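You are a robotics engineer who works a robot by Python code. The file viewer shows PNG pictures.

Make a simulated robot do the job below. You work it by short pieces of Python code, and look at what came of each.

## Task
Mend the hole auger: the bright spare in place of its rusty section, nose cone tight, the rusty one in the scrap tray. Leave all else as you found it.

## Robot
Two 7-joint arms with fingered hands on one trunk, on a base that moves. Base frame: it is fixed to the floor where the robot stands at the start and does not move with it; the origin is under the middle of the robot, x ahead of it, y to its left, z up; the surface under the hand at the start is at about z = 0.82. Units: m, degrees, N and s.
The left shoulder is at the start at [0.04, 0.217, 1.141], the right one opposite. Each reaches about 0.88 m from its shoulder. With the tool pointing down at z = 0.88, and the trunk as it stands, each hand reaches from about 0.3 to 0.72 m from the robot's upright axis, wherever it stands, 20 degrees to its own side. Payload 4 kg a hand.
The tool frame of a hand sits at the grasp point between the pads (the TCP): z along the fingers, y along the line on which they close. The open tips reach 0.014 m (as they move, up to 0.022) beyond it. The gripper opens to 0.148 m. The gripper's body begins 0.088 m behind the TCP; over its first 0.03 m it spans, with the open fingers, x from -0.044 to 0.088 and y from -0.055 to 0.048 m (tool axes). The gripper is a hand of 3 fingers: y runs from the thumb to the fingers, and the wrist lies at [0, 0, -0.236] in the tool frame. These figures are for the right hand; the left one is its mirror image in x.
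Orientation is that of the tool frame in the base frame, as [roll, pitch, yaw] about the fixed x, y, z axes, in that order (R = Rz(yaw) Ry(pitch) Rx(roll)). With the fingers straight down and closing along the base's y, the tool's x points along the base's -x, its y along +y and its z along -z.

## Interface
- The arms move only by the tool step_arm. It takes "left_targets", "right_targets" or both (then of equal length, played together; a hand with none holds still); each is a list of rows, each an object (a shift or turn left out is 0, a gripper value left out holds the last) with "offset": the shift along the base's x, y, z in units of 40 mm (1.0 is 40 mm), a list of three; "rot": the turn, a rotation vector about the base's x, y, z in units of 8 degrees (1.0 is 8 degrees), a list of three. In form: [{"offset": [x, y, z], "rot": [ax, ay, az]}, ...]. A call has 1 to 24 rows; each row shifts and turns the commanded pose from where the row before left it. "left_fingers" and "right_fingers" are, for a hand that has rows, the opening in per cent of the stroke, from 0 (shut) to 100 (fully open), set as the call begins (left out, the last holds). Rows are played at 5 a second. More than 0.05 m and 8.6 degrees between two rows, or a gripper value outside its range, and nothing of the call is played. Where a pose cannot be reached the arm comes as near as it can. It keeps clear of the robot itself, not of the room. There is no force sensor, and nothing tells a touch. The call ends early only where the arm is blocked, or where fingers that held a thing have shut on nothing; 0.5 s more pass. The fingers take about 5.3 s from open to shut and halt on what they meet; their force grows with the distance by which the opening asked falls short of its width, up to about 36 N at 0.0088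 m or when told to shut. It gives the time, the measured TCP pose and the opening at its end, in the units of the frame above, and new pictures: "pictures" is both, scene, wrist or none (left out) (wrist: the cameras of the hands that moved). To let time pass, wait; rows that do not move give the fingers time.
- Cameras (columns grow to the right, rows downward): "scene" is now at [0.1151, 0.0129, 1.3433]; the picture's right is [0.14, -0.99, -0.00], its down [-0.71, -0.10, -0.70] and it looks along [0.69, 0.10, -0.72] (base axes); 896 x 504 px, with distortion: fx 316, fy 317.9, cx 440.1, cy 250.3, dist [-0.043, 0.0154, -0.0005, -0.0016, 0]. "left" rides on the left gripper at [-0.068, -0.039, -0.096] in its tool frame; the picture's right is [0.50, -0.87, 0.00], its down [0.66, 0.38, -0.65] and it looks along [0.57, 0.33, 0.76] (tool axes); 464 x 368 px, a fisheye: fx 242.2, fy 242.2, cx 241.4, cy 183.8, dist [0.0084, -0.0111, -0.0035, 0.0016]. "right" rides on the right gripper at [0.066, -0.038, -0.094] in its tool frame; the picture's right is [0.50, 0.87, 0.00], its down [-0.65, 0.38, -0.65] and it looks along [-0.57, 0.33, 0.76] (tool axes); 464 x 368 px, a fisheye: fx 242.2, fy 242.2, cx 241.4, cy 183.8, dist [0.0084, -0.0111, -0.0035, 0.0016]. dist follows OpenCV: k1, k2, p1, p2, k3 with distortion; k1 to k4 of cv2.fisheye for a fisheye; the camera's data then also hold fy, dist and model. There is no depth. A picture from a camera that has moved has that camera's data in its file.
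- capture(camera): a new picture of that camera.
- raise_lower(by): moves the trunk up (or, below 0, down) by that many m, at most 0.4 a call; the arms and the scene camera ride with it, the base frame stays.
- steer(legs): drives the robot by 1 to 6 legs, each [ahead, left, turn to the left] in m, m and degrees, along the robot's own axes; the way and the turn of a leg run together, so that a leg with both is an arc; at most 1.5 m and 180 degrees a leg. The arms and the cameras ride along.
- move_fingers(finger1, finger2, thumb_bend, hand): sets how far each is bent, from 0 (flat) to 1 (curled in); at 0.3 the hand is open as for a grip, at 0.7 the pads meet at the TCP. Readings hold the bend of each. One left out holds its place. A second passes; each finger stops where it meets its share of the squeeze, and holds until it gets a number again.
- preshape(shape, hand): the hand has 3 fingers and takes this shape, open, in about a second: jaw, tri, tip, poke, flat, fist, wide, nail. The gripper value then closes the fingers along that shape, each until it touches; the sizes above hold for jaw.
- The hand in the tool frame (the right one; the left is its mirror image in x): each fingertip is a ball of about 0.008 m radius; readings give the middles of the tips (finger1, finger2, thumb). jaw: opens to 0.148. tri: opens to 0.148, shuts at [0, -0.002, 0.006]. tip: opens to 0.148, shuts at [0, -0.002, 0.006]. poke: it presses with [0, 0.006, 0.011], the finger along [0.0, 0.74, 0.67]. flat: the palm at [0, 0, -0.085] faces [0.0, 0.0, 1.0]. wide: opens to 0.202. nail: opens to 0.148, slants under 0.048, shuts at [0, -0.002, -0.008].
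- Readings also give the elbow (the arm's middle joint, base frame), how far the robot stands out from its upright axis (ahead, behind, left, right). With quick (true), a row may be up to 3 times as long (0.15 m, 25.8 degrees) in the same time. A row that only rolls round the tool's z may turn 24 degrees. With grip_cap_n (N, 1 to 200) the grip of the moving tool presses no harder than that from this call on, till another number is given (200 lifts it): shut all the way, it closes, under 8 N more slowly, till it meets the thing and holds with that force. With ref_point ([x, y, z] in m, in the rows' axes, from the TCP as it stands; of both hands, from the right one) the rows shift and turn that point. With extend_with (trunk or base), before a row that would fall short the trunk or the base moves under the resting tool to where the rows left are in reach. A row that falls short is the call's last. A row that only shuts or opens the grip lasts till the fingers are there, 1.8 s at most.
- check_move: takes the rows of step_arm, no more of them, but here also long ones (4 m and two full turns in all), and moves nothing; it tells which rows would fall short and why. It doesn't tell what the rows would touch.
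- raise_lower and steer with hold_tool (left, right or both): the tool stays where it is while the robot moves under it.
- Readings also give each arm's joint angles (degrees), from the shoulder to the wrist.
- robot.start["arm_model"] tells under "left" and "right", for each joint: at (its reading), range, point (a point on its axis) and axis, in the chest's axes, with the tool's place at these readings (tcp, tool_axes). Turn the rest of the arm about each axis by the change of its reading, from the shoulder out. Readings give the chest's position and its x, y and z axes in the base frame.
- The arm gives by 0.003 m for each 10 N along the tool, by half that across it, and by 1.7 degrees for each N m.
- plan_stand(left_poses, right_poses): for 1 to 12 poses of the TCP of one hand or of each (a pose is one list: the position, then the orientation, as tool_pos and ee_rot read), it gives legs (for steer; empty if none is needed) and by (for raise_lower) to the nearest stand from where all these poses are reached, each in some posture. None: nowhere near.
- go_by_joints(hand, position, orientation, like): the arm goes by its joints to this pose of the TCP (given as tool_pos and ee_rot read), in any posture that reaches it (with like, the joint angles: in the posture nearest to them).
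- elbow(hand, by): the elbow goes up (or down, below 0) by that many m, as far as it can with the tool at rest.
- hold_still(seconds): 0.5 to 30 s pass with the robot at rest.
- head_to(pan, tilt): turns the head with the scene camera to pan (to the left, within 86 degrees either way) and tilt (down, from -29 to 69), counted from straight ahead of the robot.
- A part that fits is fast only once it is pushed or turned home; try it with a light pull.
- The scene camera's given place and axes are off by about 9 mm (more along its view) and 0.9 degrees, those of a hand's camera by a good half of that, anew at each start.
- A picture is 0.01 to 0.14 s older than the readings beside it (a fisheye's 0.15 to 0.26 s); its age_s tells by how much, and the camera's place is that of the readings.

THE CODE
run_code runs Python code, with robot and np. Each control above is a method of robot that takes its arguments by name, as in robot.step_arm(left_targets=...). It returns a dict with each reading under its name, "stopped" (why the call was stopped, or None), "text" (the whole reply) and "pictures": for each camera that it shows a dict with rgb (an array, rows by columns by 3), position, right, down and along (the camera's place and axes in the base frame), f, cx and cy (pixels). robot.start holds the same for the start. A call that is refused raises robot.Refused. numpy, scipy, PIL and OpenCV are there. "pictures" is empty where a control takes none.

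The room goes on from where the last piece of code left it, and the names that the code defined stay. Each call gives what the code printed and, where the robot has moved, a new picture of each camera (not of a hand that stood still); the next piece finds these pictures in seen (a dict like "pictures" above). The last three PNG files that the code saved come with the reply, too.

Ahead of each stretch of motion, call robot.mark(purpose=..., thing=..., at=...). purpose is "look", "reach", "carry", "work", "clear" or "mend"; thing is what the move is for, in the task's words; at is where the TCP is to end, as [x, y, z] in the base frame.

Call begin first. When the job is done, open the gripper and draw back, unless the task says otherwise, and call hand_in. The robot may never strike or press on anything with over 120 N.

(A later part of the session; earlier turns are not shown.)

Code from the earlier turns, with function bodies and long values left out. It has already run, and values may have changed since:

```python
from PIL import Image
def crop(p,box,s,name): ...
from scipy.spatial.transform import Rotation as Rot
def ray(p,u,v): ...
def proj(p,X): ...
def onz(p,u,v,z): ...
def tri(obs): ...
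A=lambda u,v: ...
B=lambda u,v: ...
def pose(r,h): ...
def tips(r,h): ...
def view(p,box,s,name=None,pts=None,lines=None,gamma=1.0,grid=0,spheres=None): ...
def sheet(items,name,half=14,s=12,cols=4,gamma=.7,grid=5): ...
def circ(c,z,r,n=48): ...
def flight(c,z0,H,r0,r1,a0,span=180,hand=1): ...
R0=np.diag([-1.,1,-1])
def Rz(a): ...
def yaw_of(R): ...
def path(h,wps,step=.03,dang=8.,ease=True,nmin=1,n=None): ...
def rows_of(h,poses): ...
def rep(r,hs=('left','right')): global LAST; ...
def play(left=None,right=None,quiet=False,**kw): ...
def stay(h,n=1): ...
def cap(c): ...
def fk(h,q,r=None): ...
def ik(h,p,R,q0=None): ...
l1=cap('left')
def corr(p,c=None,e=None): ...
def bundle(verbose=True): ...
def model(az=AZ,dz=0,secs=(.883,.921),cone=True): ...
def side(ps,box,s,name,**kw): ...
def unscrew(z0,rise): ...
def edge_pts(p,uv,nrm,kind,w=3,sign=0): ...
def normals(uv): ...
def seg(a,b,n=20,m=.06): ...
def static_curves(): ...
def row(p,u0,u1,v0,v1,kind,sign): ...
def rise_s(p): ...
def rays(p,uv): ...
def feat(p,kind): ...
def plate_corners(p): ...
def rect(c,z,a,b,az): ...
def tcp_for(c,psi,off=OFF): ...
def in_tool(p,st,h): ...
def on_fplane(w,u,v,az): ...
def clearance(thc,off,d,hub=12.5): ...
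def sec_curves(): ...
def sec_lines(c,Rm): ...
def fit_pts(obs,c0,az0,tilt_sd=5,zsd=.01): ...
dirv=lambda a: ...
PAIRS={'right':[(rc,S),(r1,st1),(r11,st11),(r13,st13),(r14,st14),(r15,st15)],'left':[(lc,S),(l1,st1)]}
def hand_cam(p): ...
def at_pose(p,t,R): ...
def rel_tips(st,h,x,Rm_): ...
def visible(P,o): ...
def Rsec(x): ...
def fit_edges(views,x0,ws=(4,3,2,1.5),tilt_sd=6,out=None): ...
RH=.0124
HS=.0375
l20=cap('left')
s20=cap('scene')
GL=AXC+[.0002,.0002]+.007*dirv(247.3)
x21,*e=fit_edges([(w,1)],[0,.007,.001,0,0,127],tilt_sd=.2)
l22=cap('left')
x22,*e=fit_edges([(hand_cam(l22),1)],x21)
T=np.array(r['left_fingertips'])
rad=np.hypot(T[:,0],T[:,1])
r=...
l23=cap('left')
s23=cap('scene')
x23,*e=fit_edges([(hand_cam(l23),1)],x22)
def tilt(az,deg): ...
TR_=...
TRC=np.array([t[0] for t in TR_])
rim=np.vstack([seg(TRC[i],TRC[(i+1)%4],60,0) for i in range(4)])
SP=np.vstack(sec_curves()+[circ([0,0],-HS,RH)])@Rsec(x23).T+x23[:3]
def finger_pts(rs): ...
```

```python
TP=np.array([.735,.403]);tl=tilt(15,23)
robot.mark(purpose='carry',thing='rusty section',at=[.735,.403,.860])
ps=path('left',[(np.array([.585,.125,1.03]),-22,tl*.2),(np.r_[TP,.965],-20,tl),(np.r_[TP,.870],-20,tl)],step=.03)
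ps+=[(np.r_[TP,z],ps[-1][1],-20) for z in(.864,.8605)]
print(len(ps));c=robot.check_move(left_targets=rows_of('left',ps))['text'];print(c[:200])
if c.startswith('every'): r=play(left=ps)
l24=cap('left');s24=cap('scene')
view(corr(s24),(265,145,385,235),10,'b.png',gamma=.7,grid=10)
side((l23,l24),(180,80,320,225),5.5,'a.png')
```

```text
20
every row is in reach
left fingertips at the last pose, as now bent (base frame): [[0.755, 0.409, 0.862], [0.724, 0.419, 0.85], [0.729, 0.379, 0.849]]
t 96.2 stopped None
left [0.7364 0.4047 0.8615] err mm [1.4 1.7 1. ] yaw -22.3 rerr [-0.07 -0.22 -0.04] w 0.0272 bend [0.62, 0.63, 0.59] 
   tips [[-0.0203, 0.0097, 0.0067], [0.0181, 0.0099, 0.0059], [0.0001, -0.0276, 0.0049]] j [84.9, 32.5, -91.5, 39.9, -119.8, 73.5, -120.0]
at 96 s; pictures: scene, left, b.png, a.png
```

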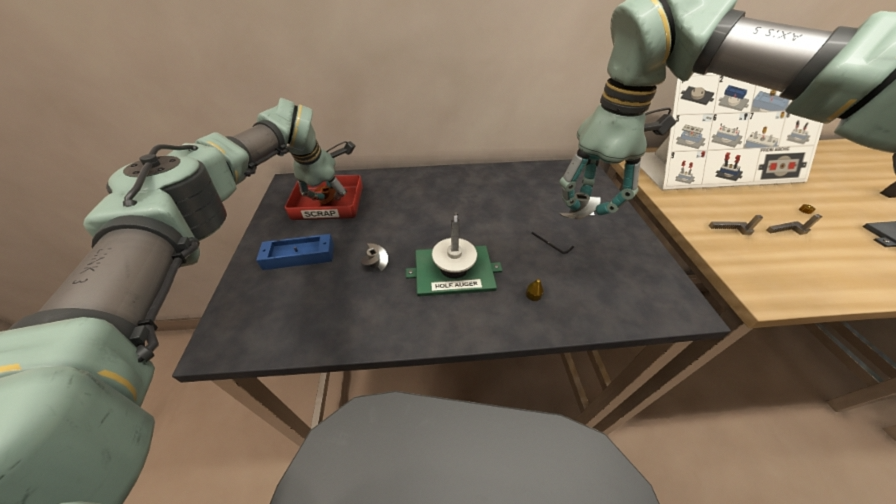

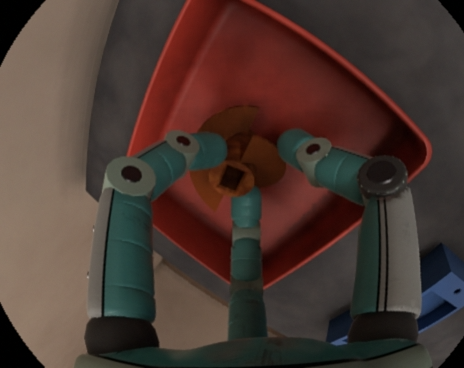

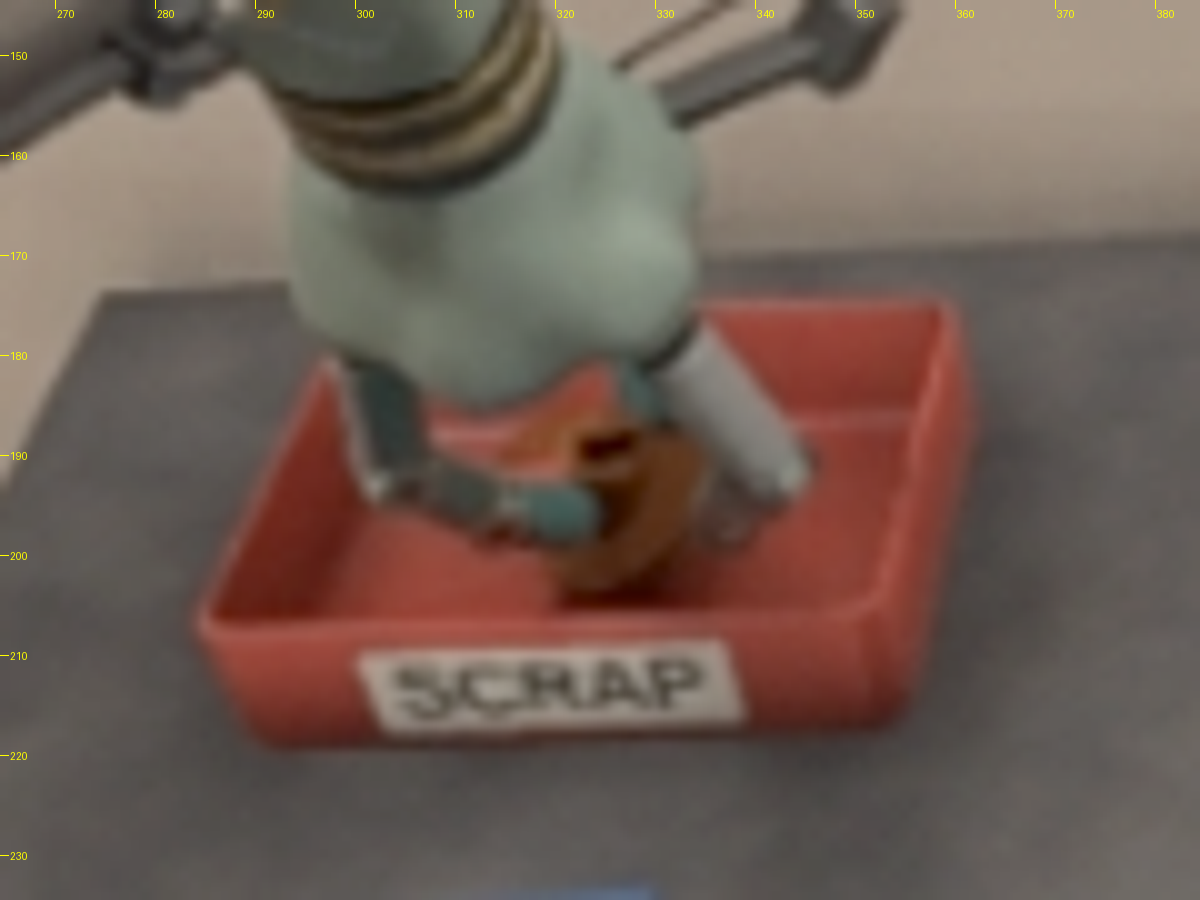

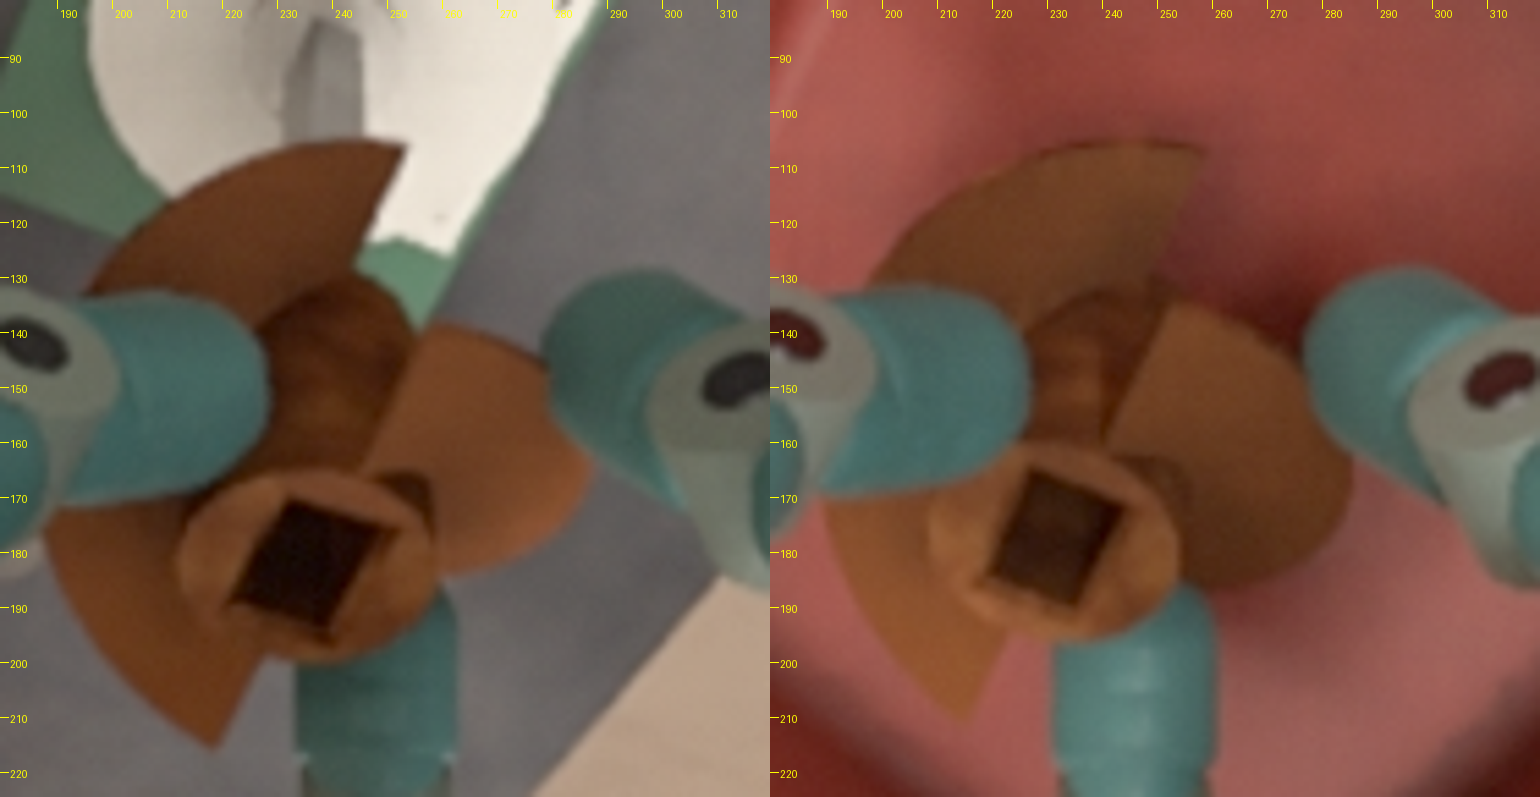

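```python
robot.mark(purpose='clear',thing='rusty section',at=[.715,.398,.93])
r=robot.move_fingers(finger1=.495,finger2=.535,thumb_bend=.535,hand='left');rep(r,['left'])
l25=cap('left')
SC=np.array([.5481,.2293]);GS=SC+.007*dirv(6)
robot.mark(purpose='reach',thing='bright spare',at=[float(GS[0]),float(GS[1]),.856])
ps=path('left',[(np.array([.722,.40,.925]),-20,tl),(np.array([.63,.305,.95]),-22,tl*.4),(np.r_[GS,.925],-24),(np.r_[GS,.895],-24)],step=.028);print(len(ps))
r=play(left=ps)
l26=cap('left');s26=cap('scene');r26=cap('right');st26=r;PAIRS['left'].append((l26,r))
w=hand_cam(l26);t,R=pose(r,'left')
x26,*e=fit_edges([(w,1)],np.r_[Rz(24)@(np.r_[SC,.856]-t),0,0,67],tilt_sd=.1);print(x26,e,t+Rz(-24)@x26[:3])
view(w,(160,60,340,215),7,'a.png',gamma=.7,grid=10,lines=sec_lines(x26[:3],Rsec(x26)))
view(corr(s26),(265,155,425,285),8,'b.png',gamma=.7,grid=10)
side((l24,l25),(160,70,330,225),4.5,'c.png')
```

```text
t 98.0 stopped None
left [0.7359 0.4035 0.8606] err mm [0.9 0.5 0.1] yaw -22.3 rerr [-0.04 -0.13 -0.04] w 0.0605 bend [0.49, 0.53, 0.53] 
   tips [[-0.0407, 0.024, 0.006], [0.0344, 0.0198, 0.0061], [-0.0005, -0.0399, 0.0056]] j [84.9, 32.9, -91.7, 41.2, -120.1, 73.6, -119.2]
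13
t 101.8 stopped None
left [0.555  0.2296 0.8952] err mm [-0.1 -0.4  0.2] yaw -23.9 rerr [-0.03 -0.31  0.1 ] w 0.0605 bend [0.49, 0.53, 0.53] 
   tips [[-0.0407, 0.024, 0.006], [0.0344, 0.0198, 0.0061], [-0.0005, -0.0399, 0.0056]] j [92.9, 38.5, -96.1, 88.0, -120.3, 103.3, -96.8]
[-0.0062 -0.0034 -0.0388  0.0061  0.8539 66.5899] [0.14, 178] [0.548  0.229  0.8564]
at 102 s; pictures: scene, left, a.png, b.png, c.png
```

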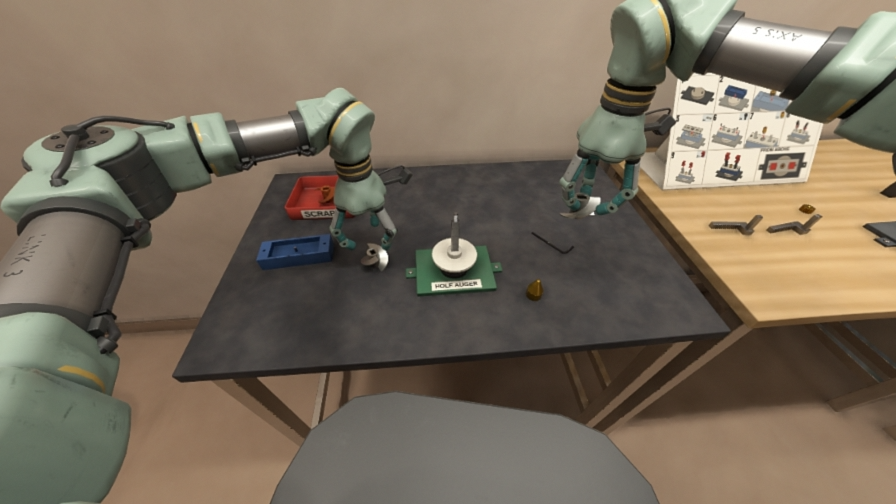

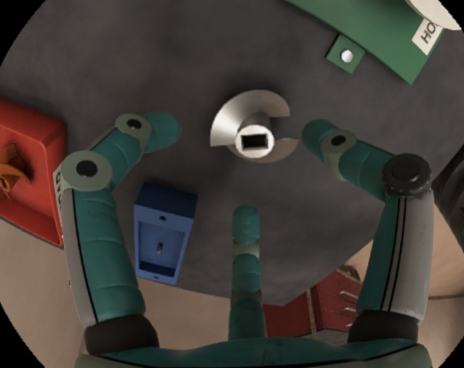

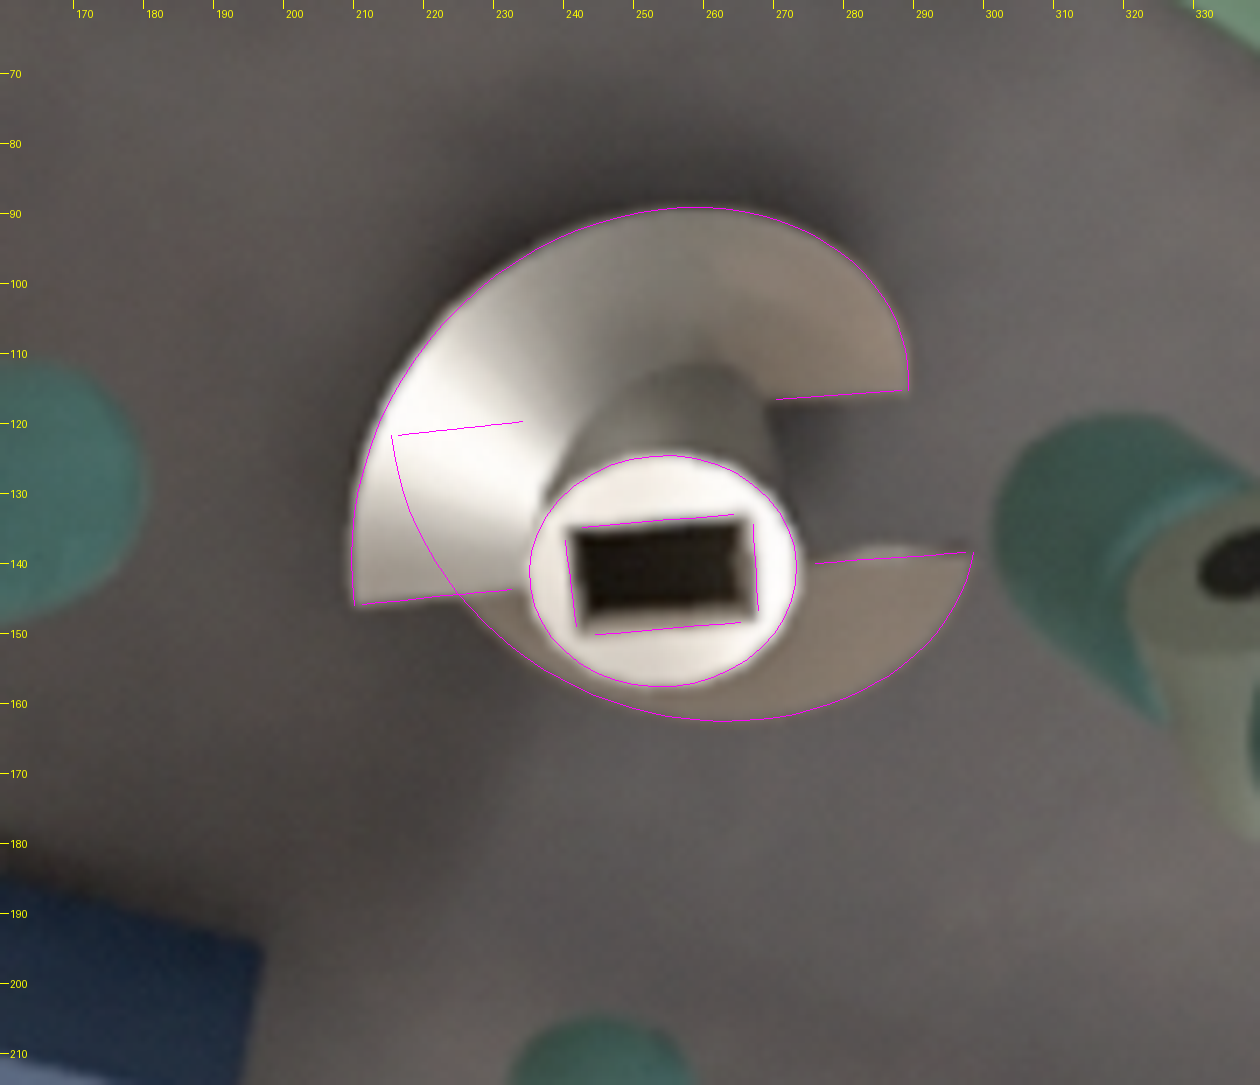

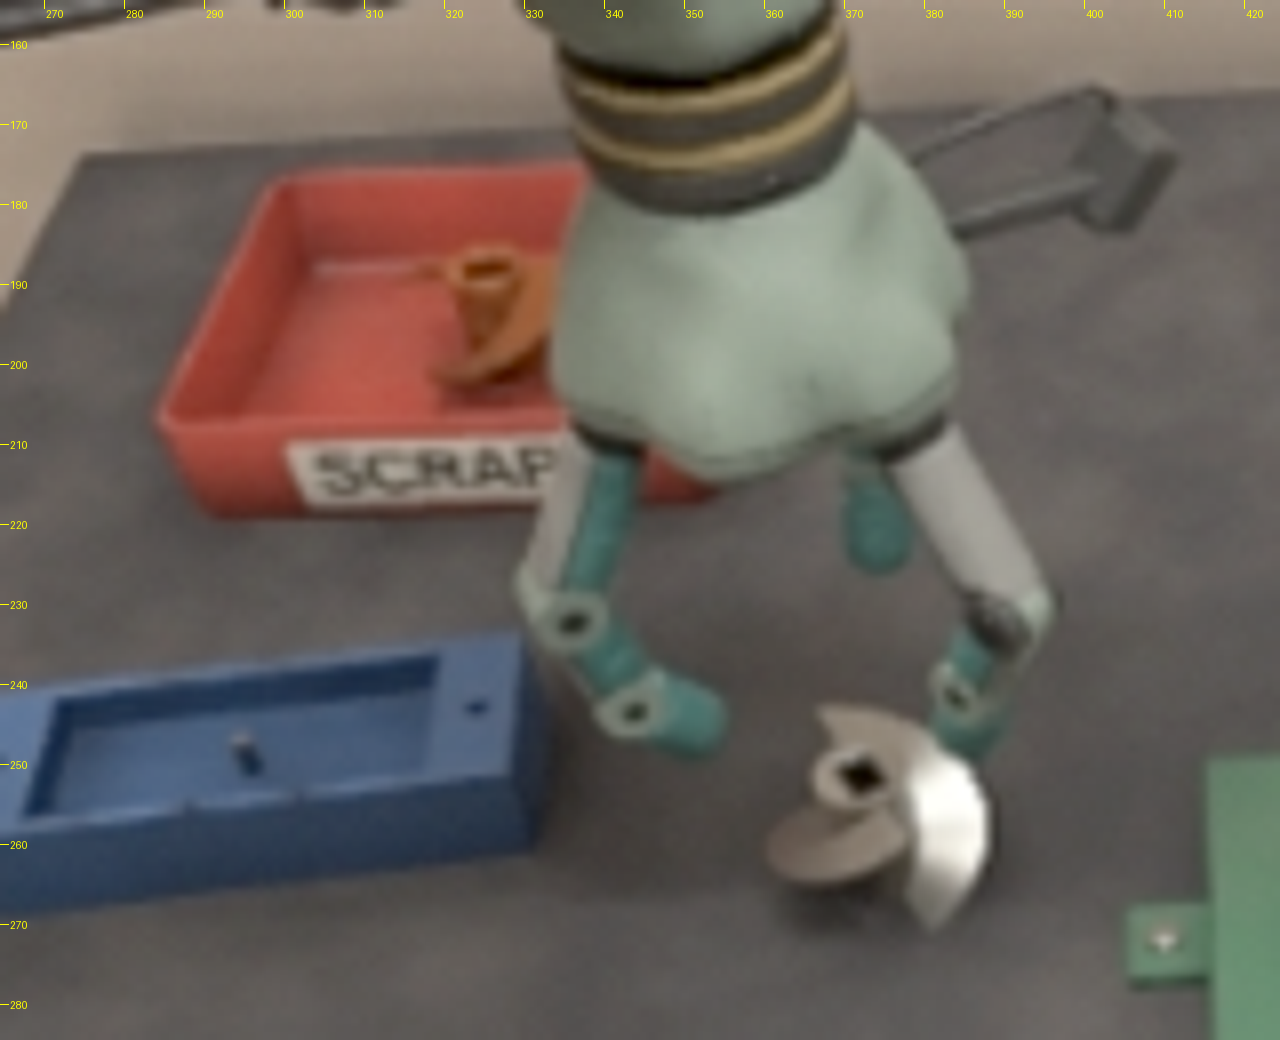

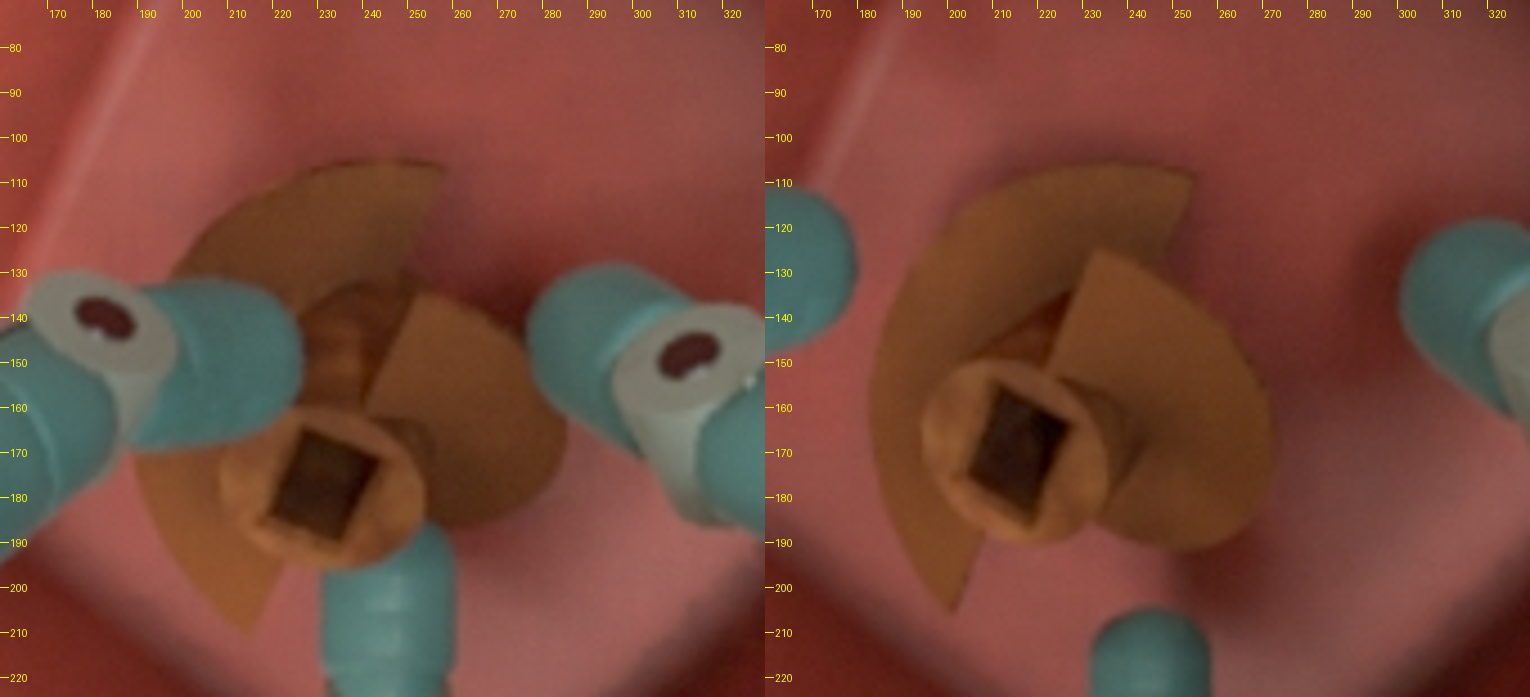

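```python
ZS=.8557
r=play(left=path('left',[(np.r_[GS,ZS],-24)],step=.013))
l27=cap('left');PAIRS['left'].append((l27,r))
x27,*e=fit_edges([(hand_cam(l27),1)],[-.0062,-.0034,.0005,0,0,66.6],tilt_sd=.3);print(x27,e);rel_tips(r,'left',x27,Rsec(x27))
if np.linalg.norm(x27[:3]-[-.0062,-.0035,.0005])<.0022:
    r=robot.move_fingers(finger1=.61,finger2=.645,thumb_bend=.645,hand='left');rep(r,['left'])
l28=cap('left');s28=cap('scene');st28=r;PAIRS['left'].append((l28,r))
x28,*e=fit_edges([(hand_cam(l28),1)],x27);print(x28,e);rel_tips(r,'left',x28,Rsec(x28))
view(hand_cam(l28),(170,80,340,225),7,'a.png',gamma=.7,grid=10,lines=sec_lines(x28[:3],Rsec(x28)))
side((l27,l28),(180,90,330,215),5,'c.png')
```

```text
t 103.2 stopped None
left [0.5543 0.2309 0.8573] err mm [-0.8  0.9  1.6] yaw -23.8 rerr [-0.03 -0.31  0.2 ] w 0.0605 bend [0.49, 0.53, 0.53] 
   tips [[-0.0407, 0.024, 0.006], [0.0344, 0.0198, 0.0061], [-0.0005, -0.0399, 0.0056]] j [88.7, 38.3, -96.3, 87.3, -121.5, 99.2, -95.1]
[-0.0071 -0.0041 -0.0029 -0.0318  0.7677 66.3407] [0.17, 166]
  r 55.5 theta 36 depth 2.5 flight depth 7.6
  r 36.2 theta 108 depth 3.6 flight depth 22.7
  r 36.6 theta 144 depth 2.7 flight depth 30.5
[-0.0071 -0.0039 -0.0031 -0.3959  1.0551 66.7303] [0.17, 170]
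  r 55.4 theta 36 depth 1.9 flight depth 7.7
  r 36.2 theta 108 depth 3.4 flight depth 22.7
  r 36.8 theta 145 depth 2.7 flight depth 30.6
at 103 s; pictures: scene, left, a.png, c.png
```

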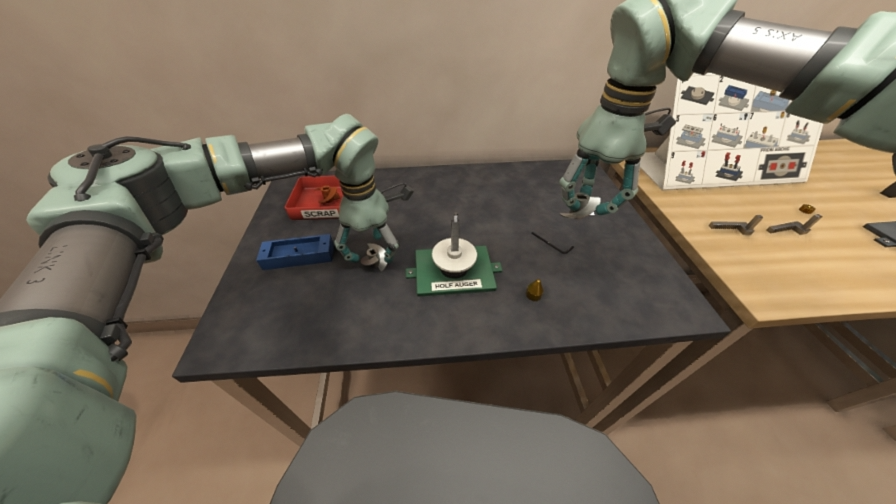

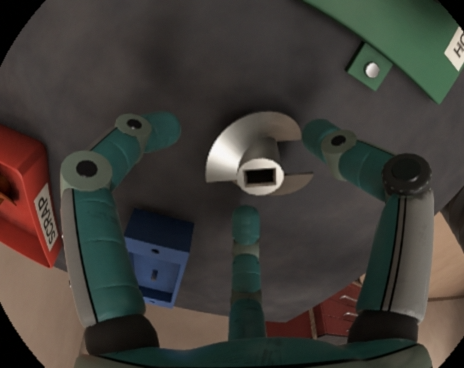

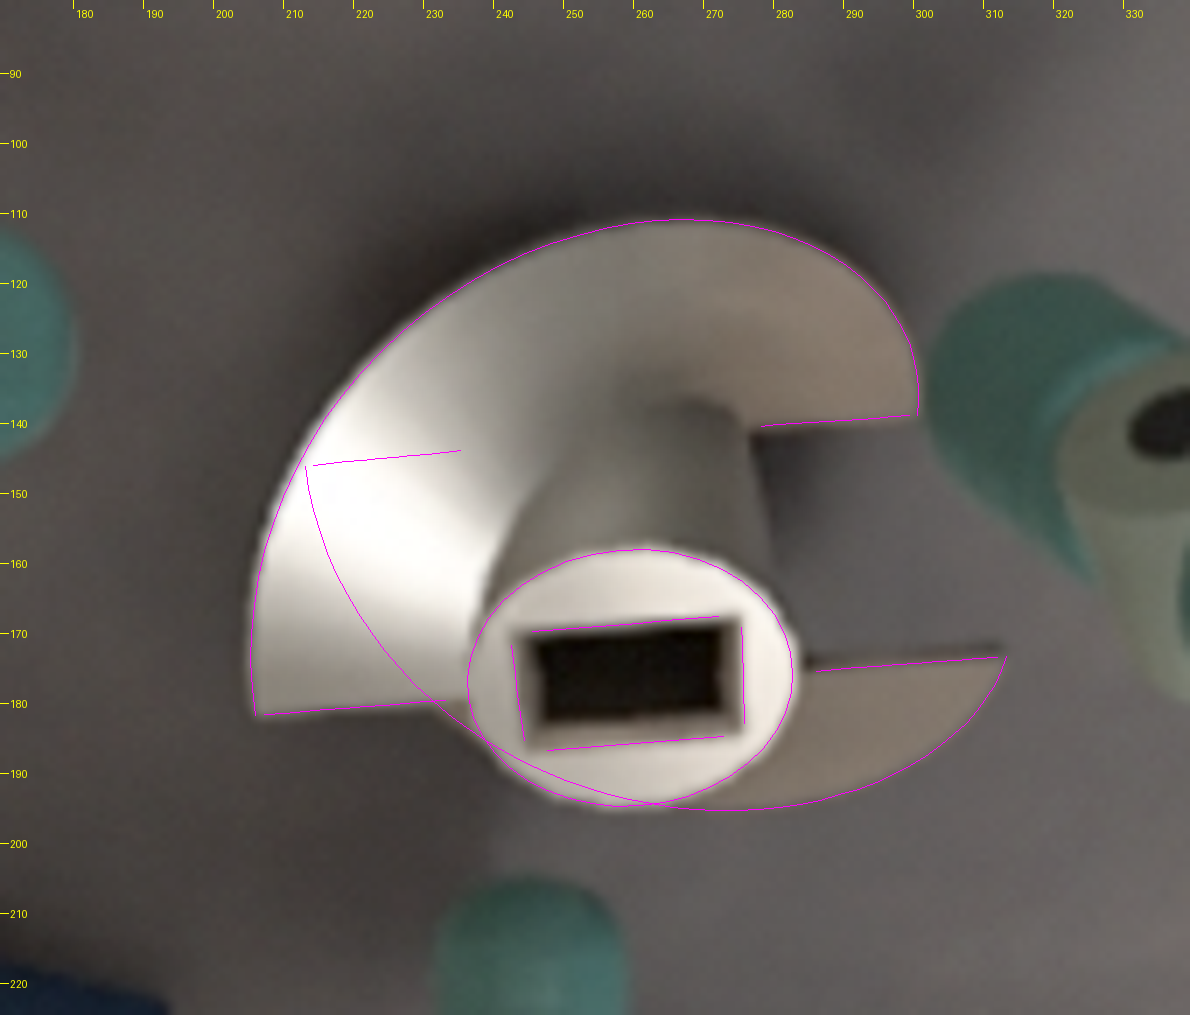

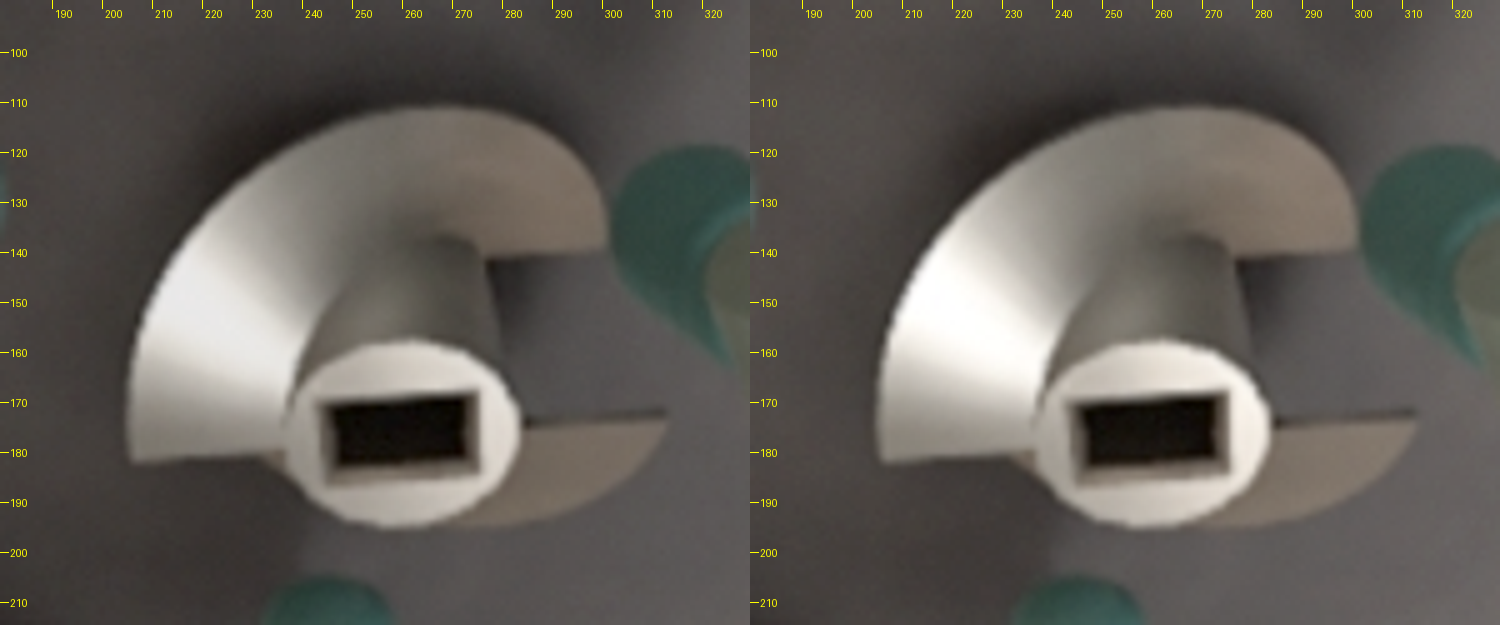

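```python
ZS=.8522;GS=GS-.0005*dirv(6)
robot.mark(purpose='reach',thing='bright spare',at=[float(GS[0]),float(GS[1]),ZS])
r=play(left=path('left',[(np.r_[GS,ZS],-24)],n=1))
l27=cap('left');PAIRS['left'].append((l27,r))
x27,*e=fit_edges([(hand_cam(l27),1)],[-.0065,-.0037,.0005,0,0,66.6],tilt_sd=.3);print(x27,e);rel_tips(r,'left',x27,Rsec(x27))
if np.linalg.norm(x27[:3]-[-.0064,-.0037,.0008])<.002:
    r=robot.move_fingers(finger1=.612,finger2=.645,thumb_bend=.645,hand='left');rep(r,['left'])
l28=cap('left');s28=cap('scene');st28=r;PAIRS['left'].append((l28,r))
x28,*e=fit_edges([(hand_cam(l28),1)],x27);print(x28,e);rel_tips(r,'left',x28,Rsec(x28))
view(hand_cam(l28),(170,80,340,225),7,'a.png',gamma=.7,grid=10,lines=sec_lines(x28[:3],Rsec(x28)))
side((l27,l28),(180,90,330,215),5,'c.png')
```

```text
t 103.8 stopped None
left [0.554  0.2314 0.8523] err mm [-0.6  1.4  0.1] yaw -23.9 rerr [-0.03 -0.31  0.1 ] w 0.0605 bend [0.49, 0.53, 0.53] 
   tips [[-0.0407, 0.024, 0.006], [0.0344, 0.0198, 0.0061], [-0.0005, -0.0399, 0.0056]] j [88.3, 38.3, -96.3, 87.4, -121.7, 98.8, -94.9]
[-0.0069 -0.0038  0.0013  0.0111  0.8573 66.3127] [0.14, 163]
  r 55.2 theta 36 depth 6.6 flight depth 7.6
  r 36.2 theta 107 depth 7.8 flight depth 22.6
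  r 36.8 theta 145 depth 6.8 flight depth 30.5
t 105.2 stopped None
left [0.554  0.2301 0.8525] err mm [-0.6  0.1  0.3] yaw -23.9 rerr [-0.03 -0.31  0.1 ] w 0.0209 bend [0.62, 0.66, 0.63] 
   tips [[-0.0203, 0.0118, 0.006], [0.0135, 0.0072, 0.0052], [0.0, -0.0191, 0.0054]] j [88.3, 38.3, -96.4, 87.4, -121.7, 98.8, -94.8]
[ -0.0029  -0.0059   0.0069 -12.6837  -3.0923  75.7186] [0.41, 30]
  r 30.3 theta 34 depth 10.0 flight depth 7.1
  r 19.0 theta 130 depth 8.4 flight depth 27.4
  r 10.4 theta 154 depth 15.1 flight depth 32.4
at 105 s; pictures: scene, left, a.png, c.png
```

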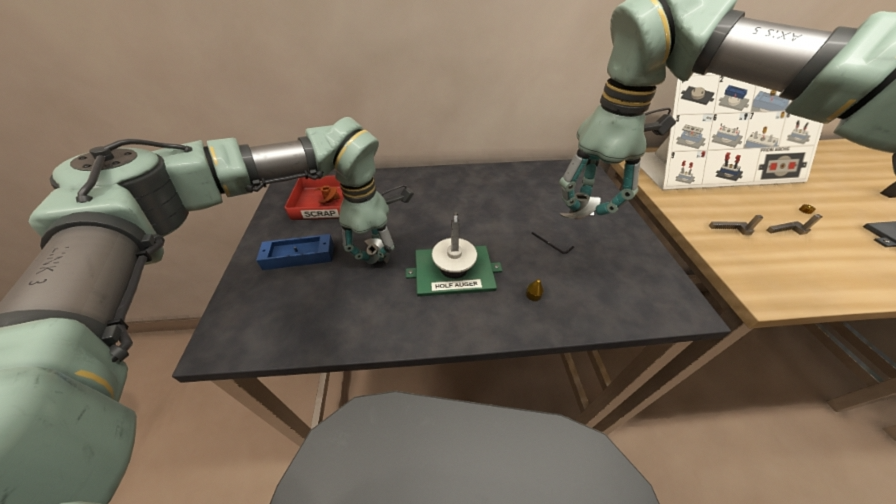

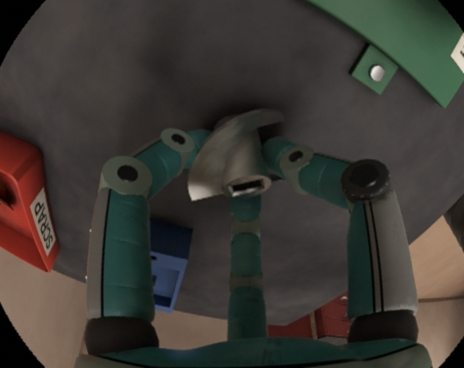

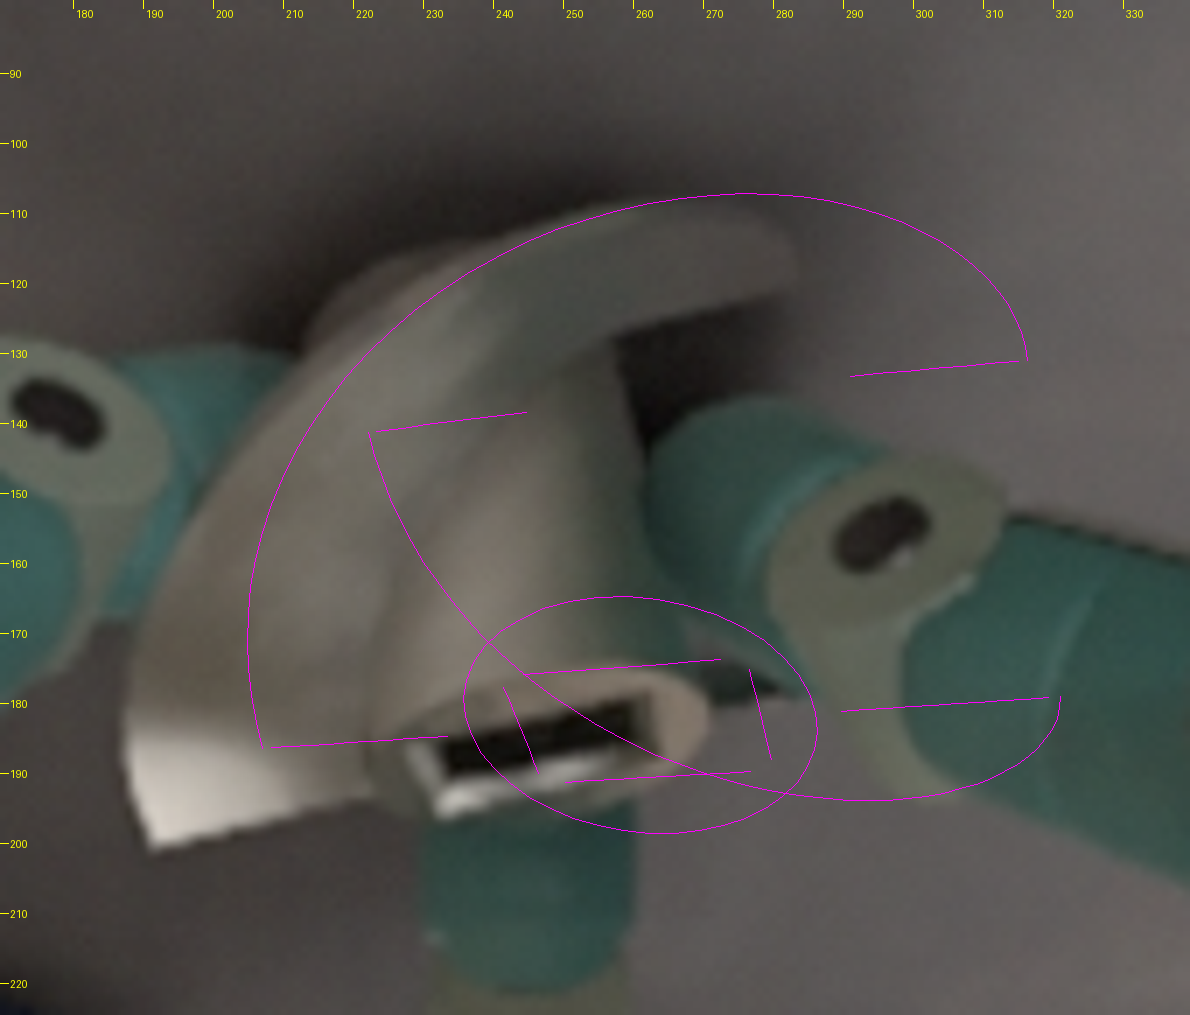

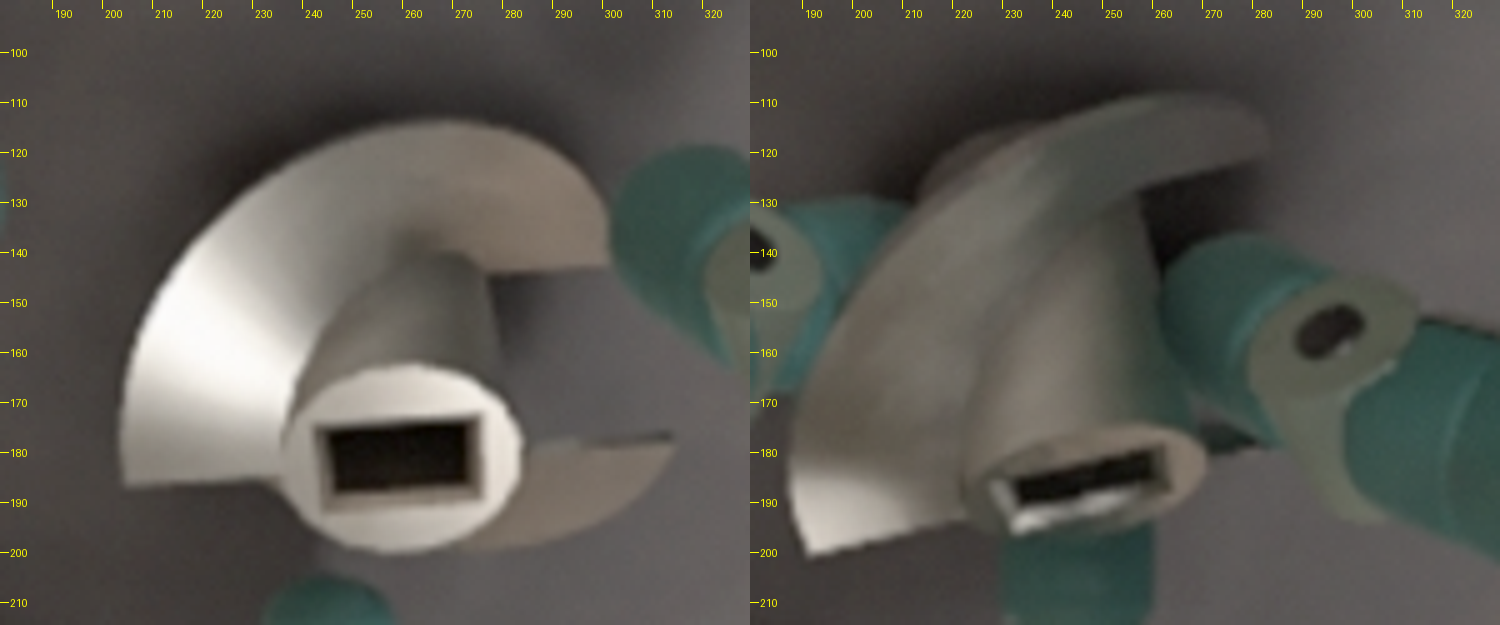

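```python
w=hand_cam(l28)
x,Rm_,c_=fit_pts([(w,'t0',191,201.3),(w,'b1',283.5,120),(w,[.0086,-.0058,0],227,185.3),(w,[.0086,.0058,0],232,196.5),(w,[-.0086,-.0058,0],263,177.8),(w,[-.0086,.0058,0],265.5,187.8),(w,[-.013,0,-HS],256.5,127.5)],np.array([0,0,.003]),70,tilt_sd=50);print(x,c_)
x28,*e=fit_edges([(w,1)],x,tilt_sd=100,ws=(3,2,1.5));print(x28,e);rel_tips(st28,'left',x28,Rsec(x28))
P=np.vstack(sec_curves()+[circ([0,0],-HS,RH)])@Rsec(x28).T+x28[:3]
print('lowest',P[P[:,2].argmin()],'table',.0013-.0378,'com',x28[:3]+Rsec(x28)@[0,0,-.019],'axis',Rsec(x28)[:,2])
view(w,(170,80,340,225),7,'a.png',gamma=.7,grid=10,lines=sec_lines(x28[:3],Rsec(x28)),spheres=[(c,.008) for c in np.array(st28['left_fingertips'])@R0.T])
t,R=pose(st28,'left');M=R@R0.T
im=Image.new('RGB',(1560,780));im.paste(view(corr(s28),(345,220,405,280),13,gamma=.6,grid=10),(0,0));im.paste(view(corr(s28),(345,220,405,280),13,gamma=.6,grid=10,lines=sec_lines(t+M@x28[:3],M@Rsec(x28))),(780,0));im.save('b.png')
```

```text
[ -0.002    0.0013   0.0069  -0.0473 -20.3241  72.5111] 5.534448294794402
[ -0.0024   0.0018   0.0064  -1.8124 -20.9417  73.9234] [0.31, 112]
  r 19.8 theta 42 depth 19.3 flight depth 8.8
  r 15.6 theta 95 depth 6.7 flight depth 20.1
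  r 20.6 theta 170 depth 12.5 flight depth 35.8
lowest [-0.0004  0.0024 -0.0331] table -0.0365 com [ 0.0044  0.0012 -0.0114] axis [-0.3574  0.0309  0.9335]
at 105 s; pictures: a.png, b.png
```

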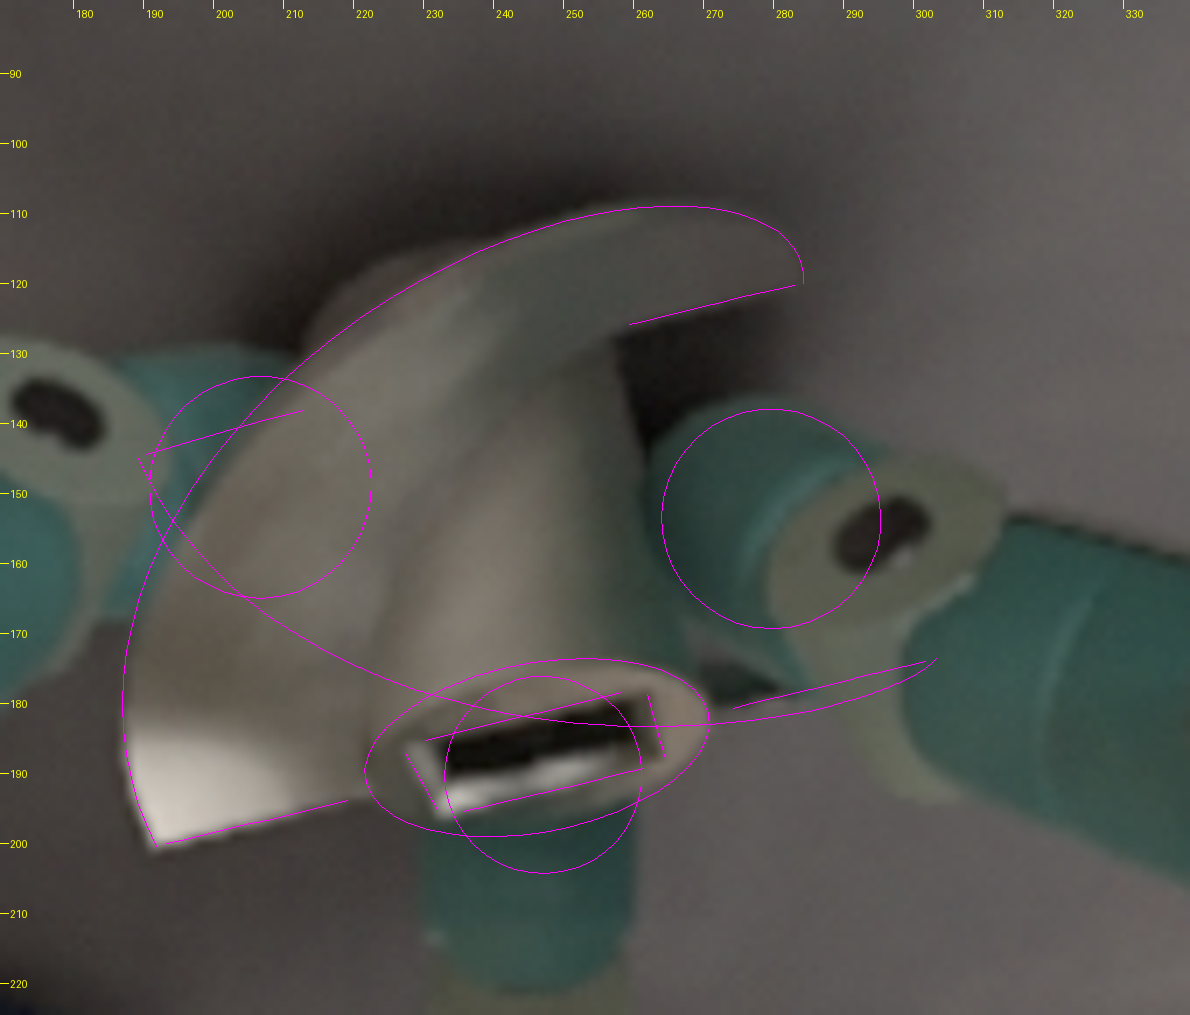

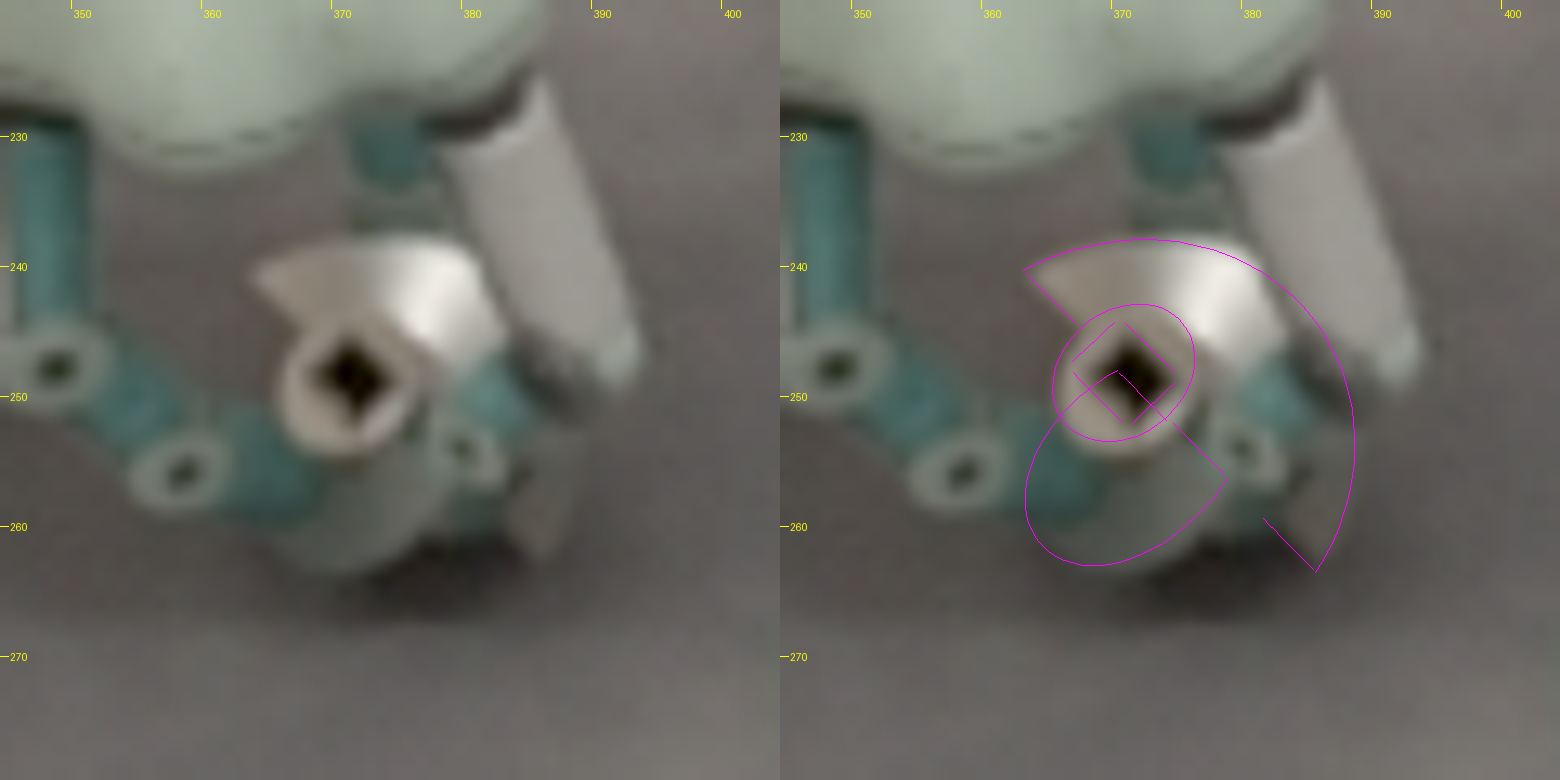

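```python
robot.mark(purpose='mend',thing='bright spare',at=[float(GS[0]),float(GS[1]),ZS])
r=robot.move_fingers(finger1=.643,finger2=.668,thumb_bend=.662,hand='left');rep(r,['left'])
l29=cap('left');s29=cap('scene');st29=r;PAIRS['left'].append((l29,r))
w=hand_cam(l29)
x29,*e=fit_edges([(w,1)],x28,tilt_sd=100,ws=(6,5,4,3,2,1.5));print(x29,e);rel_tips(r,'left',x29,Rsec(x29))
view(w,(170,80,340,225),7,'a.png',gamma=.7,grid=10,lines=sec_lines(x29[:3],Rsec(x29)))
side((l28,l29),(180,90,330,215),5,'c.png')
```

```text
t 106.2 stopped None
left [0.5541 0.2311 0.8544] err mm [-0.5  1.1  2.2] yaw -23.9 rerr [-0.07 -0.41  0.1 ] w 0.0199 bend [0.63, 0.65, 0.67] 
   tips [[-0.0147, 0.0116, 0.008], [0.0141, 0.0105, 0.0069], [-0.0001, -0.0192, 0.0092]] j [88.4, 38.3, -96.3, 87.3, -121.7, 98.8, -94.9]
[ -0.0046  -0.001    0.0047   3.2251 -20.739   79.3861] [0.33, 93]
  r 17.8 theta 38 depth 19.3 flight depth 8.1
  r 17.1 theta 119 depth 8.1 flight depth 25.2
  r 18.9 theta 171 depth 13.6 flight depth 36.0
at 106 s; pictures: scene, a.png, c.png
```

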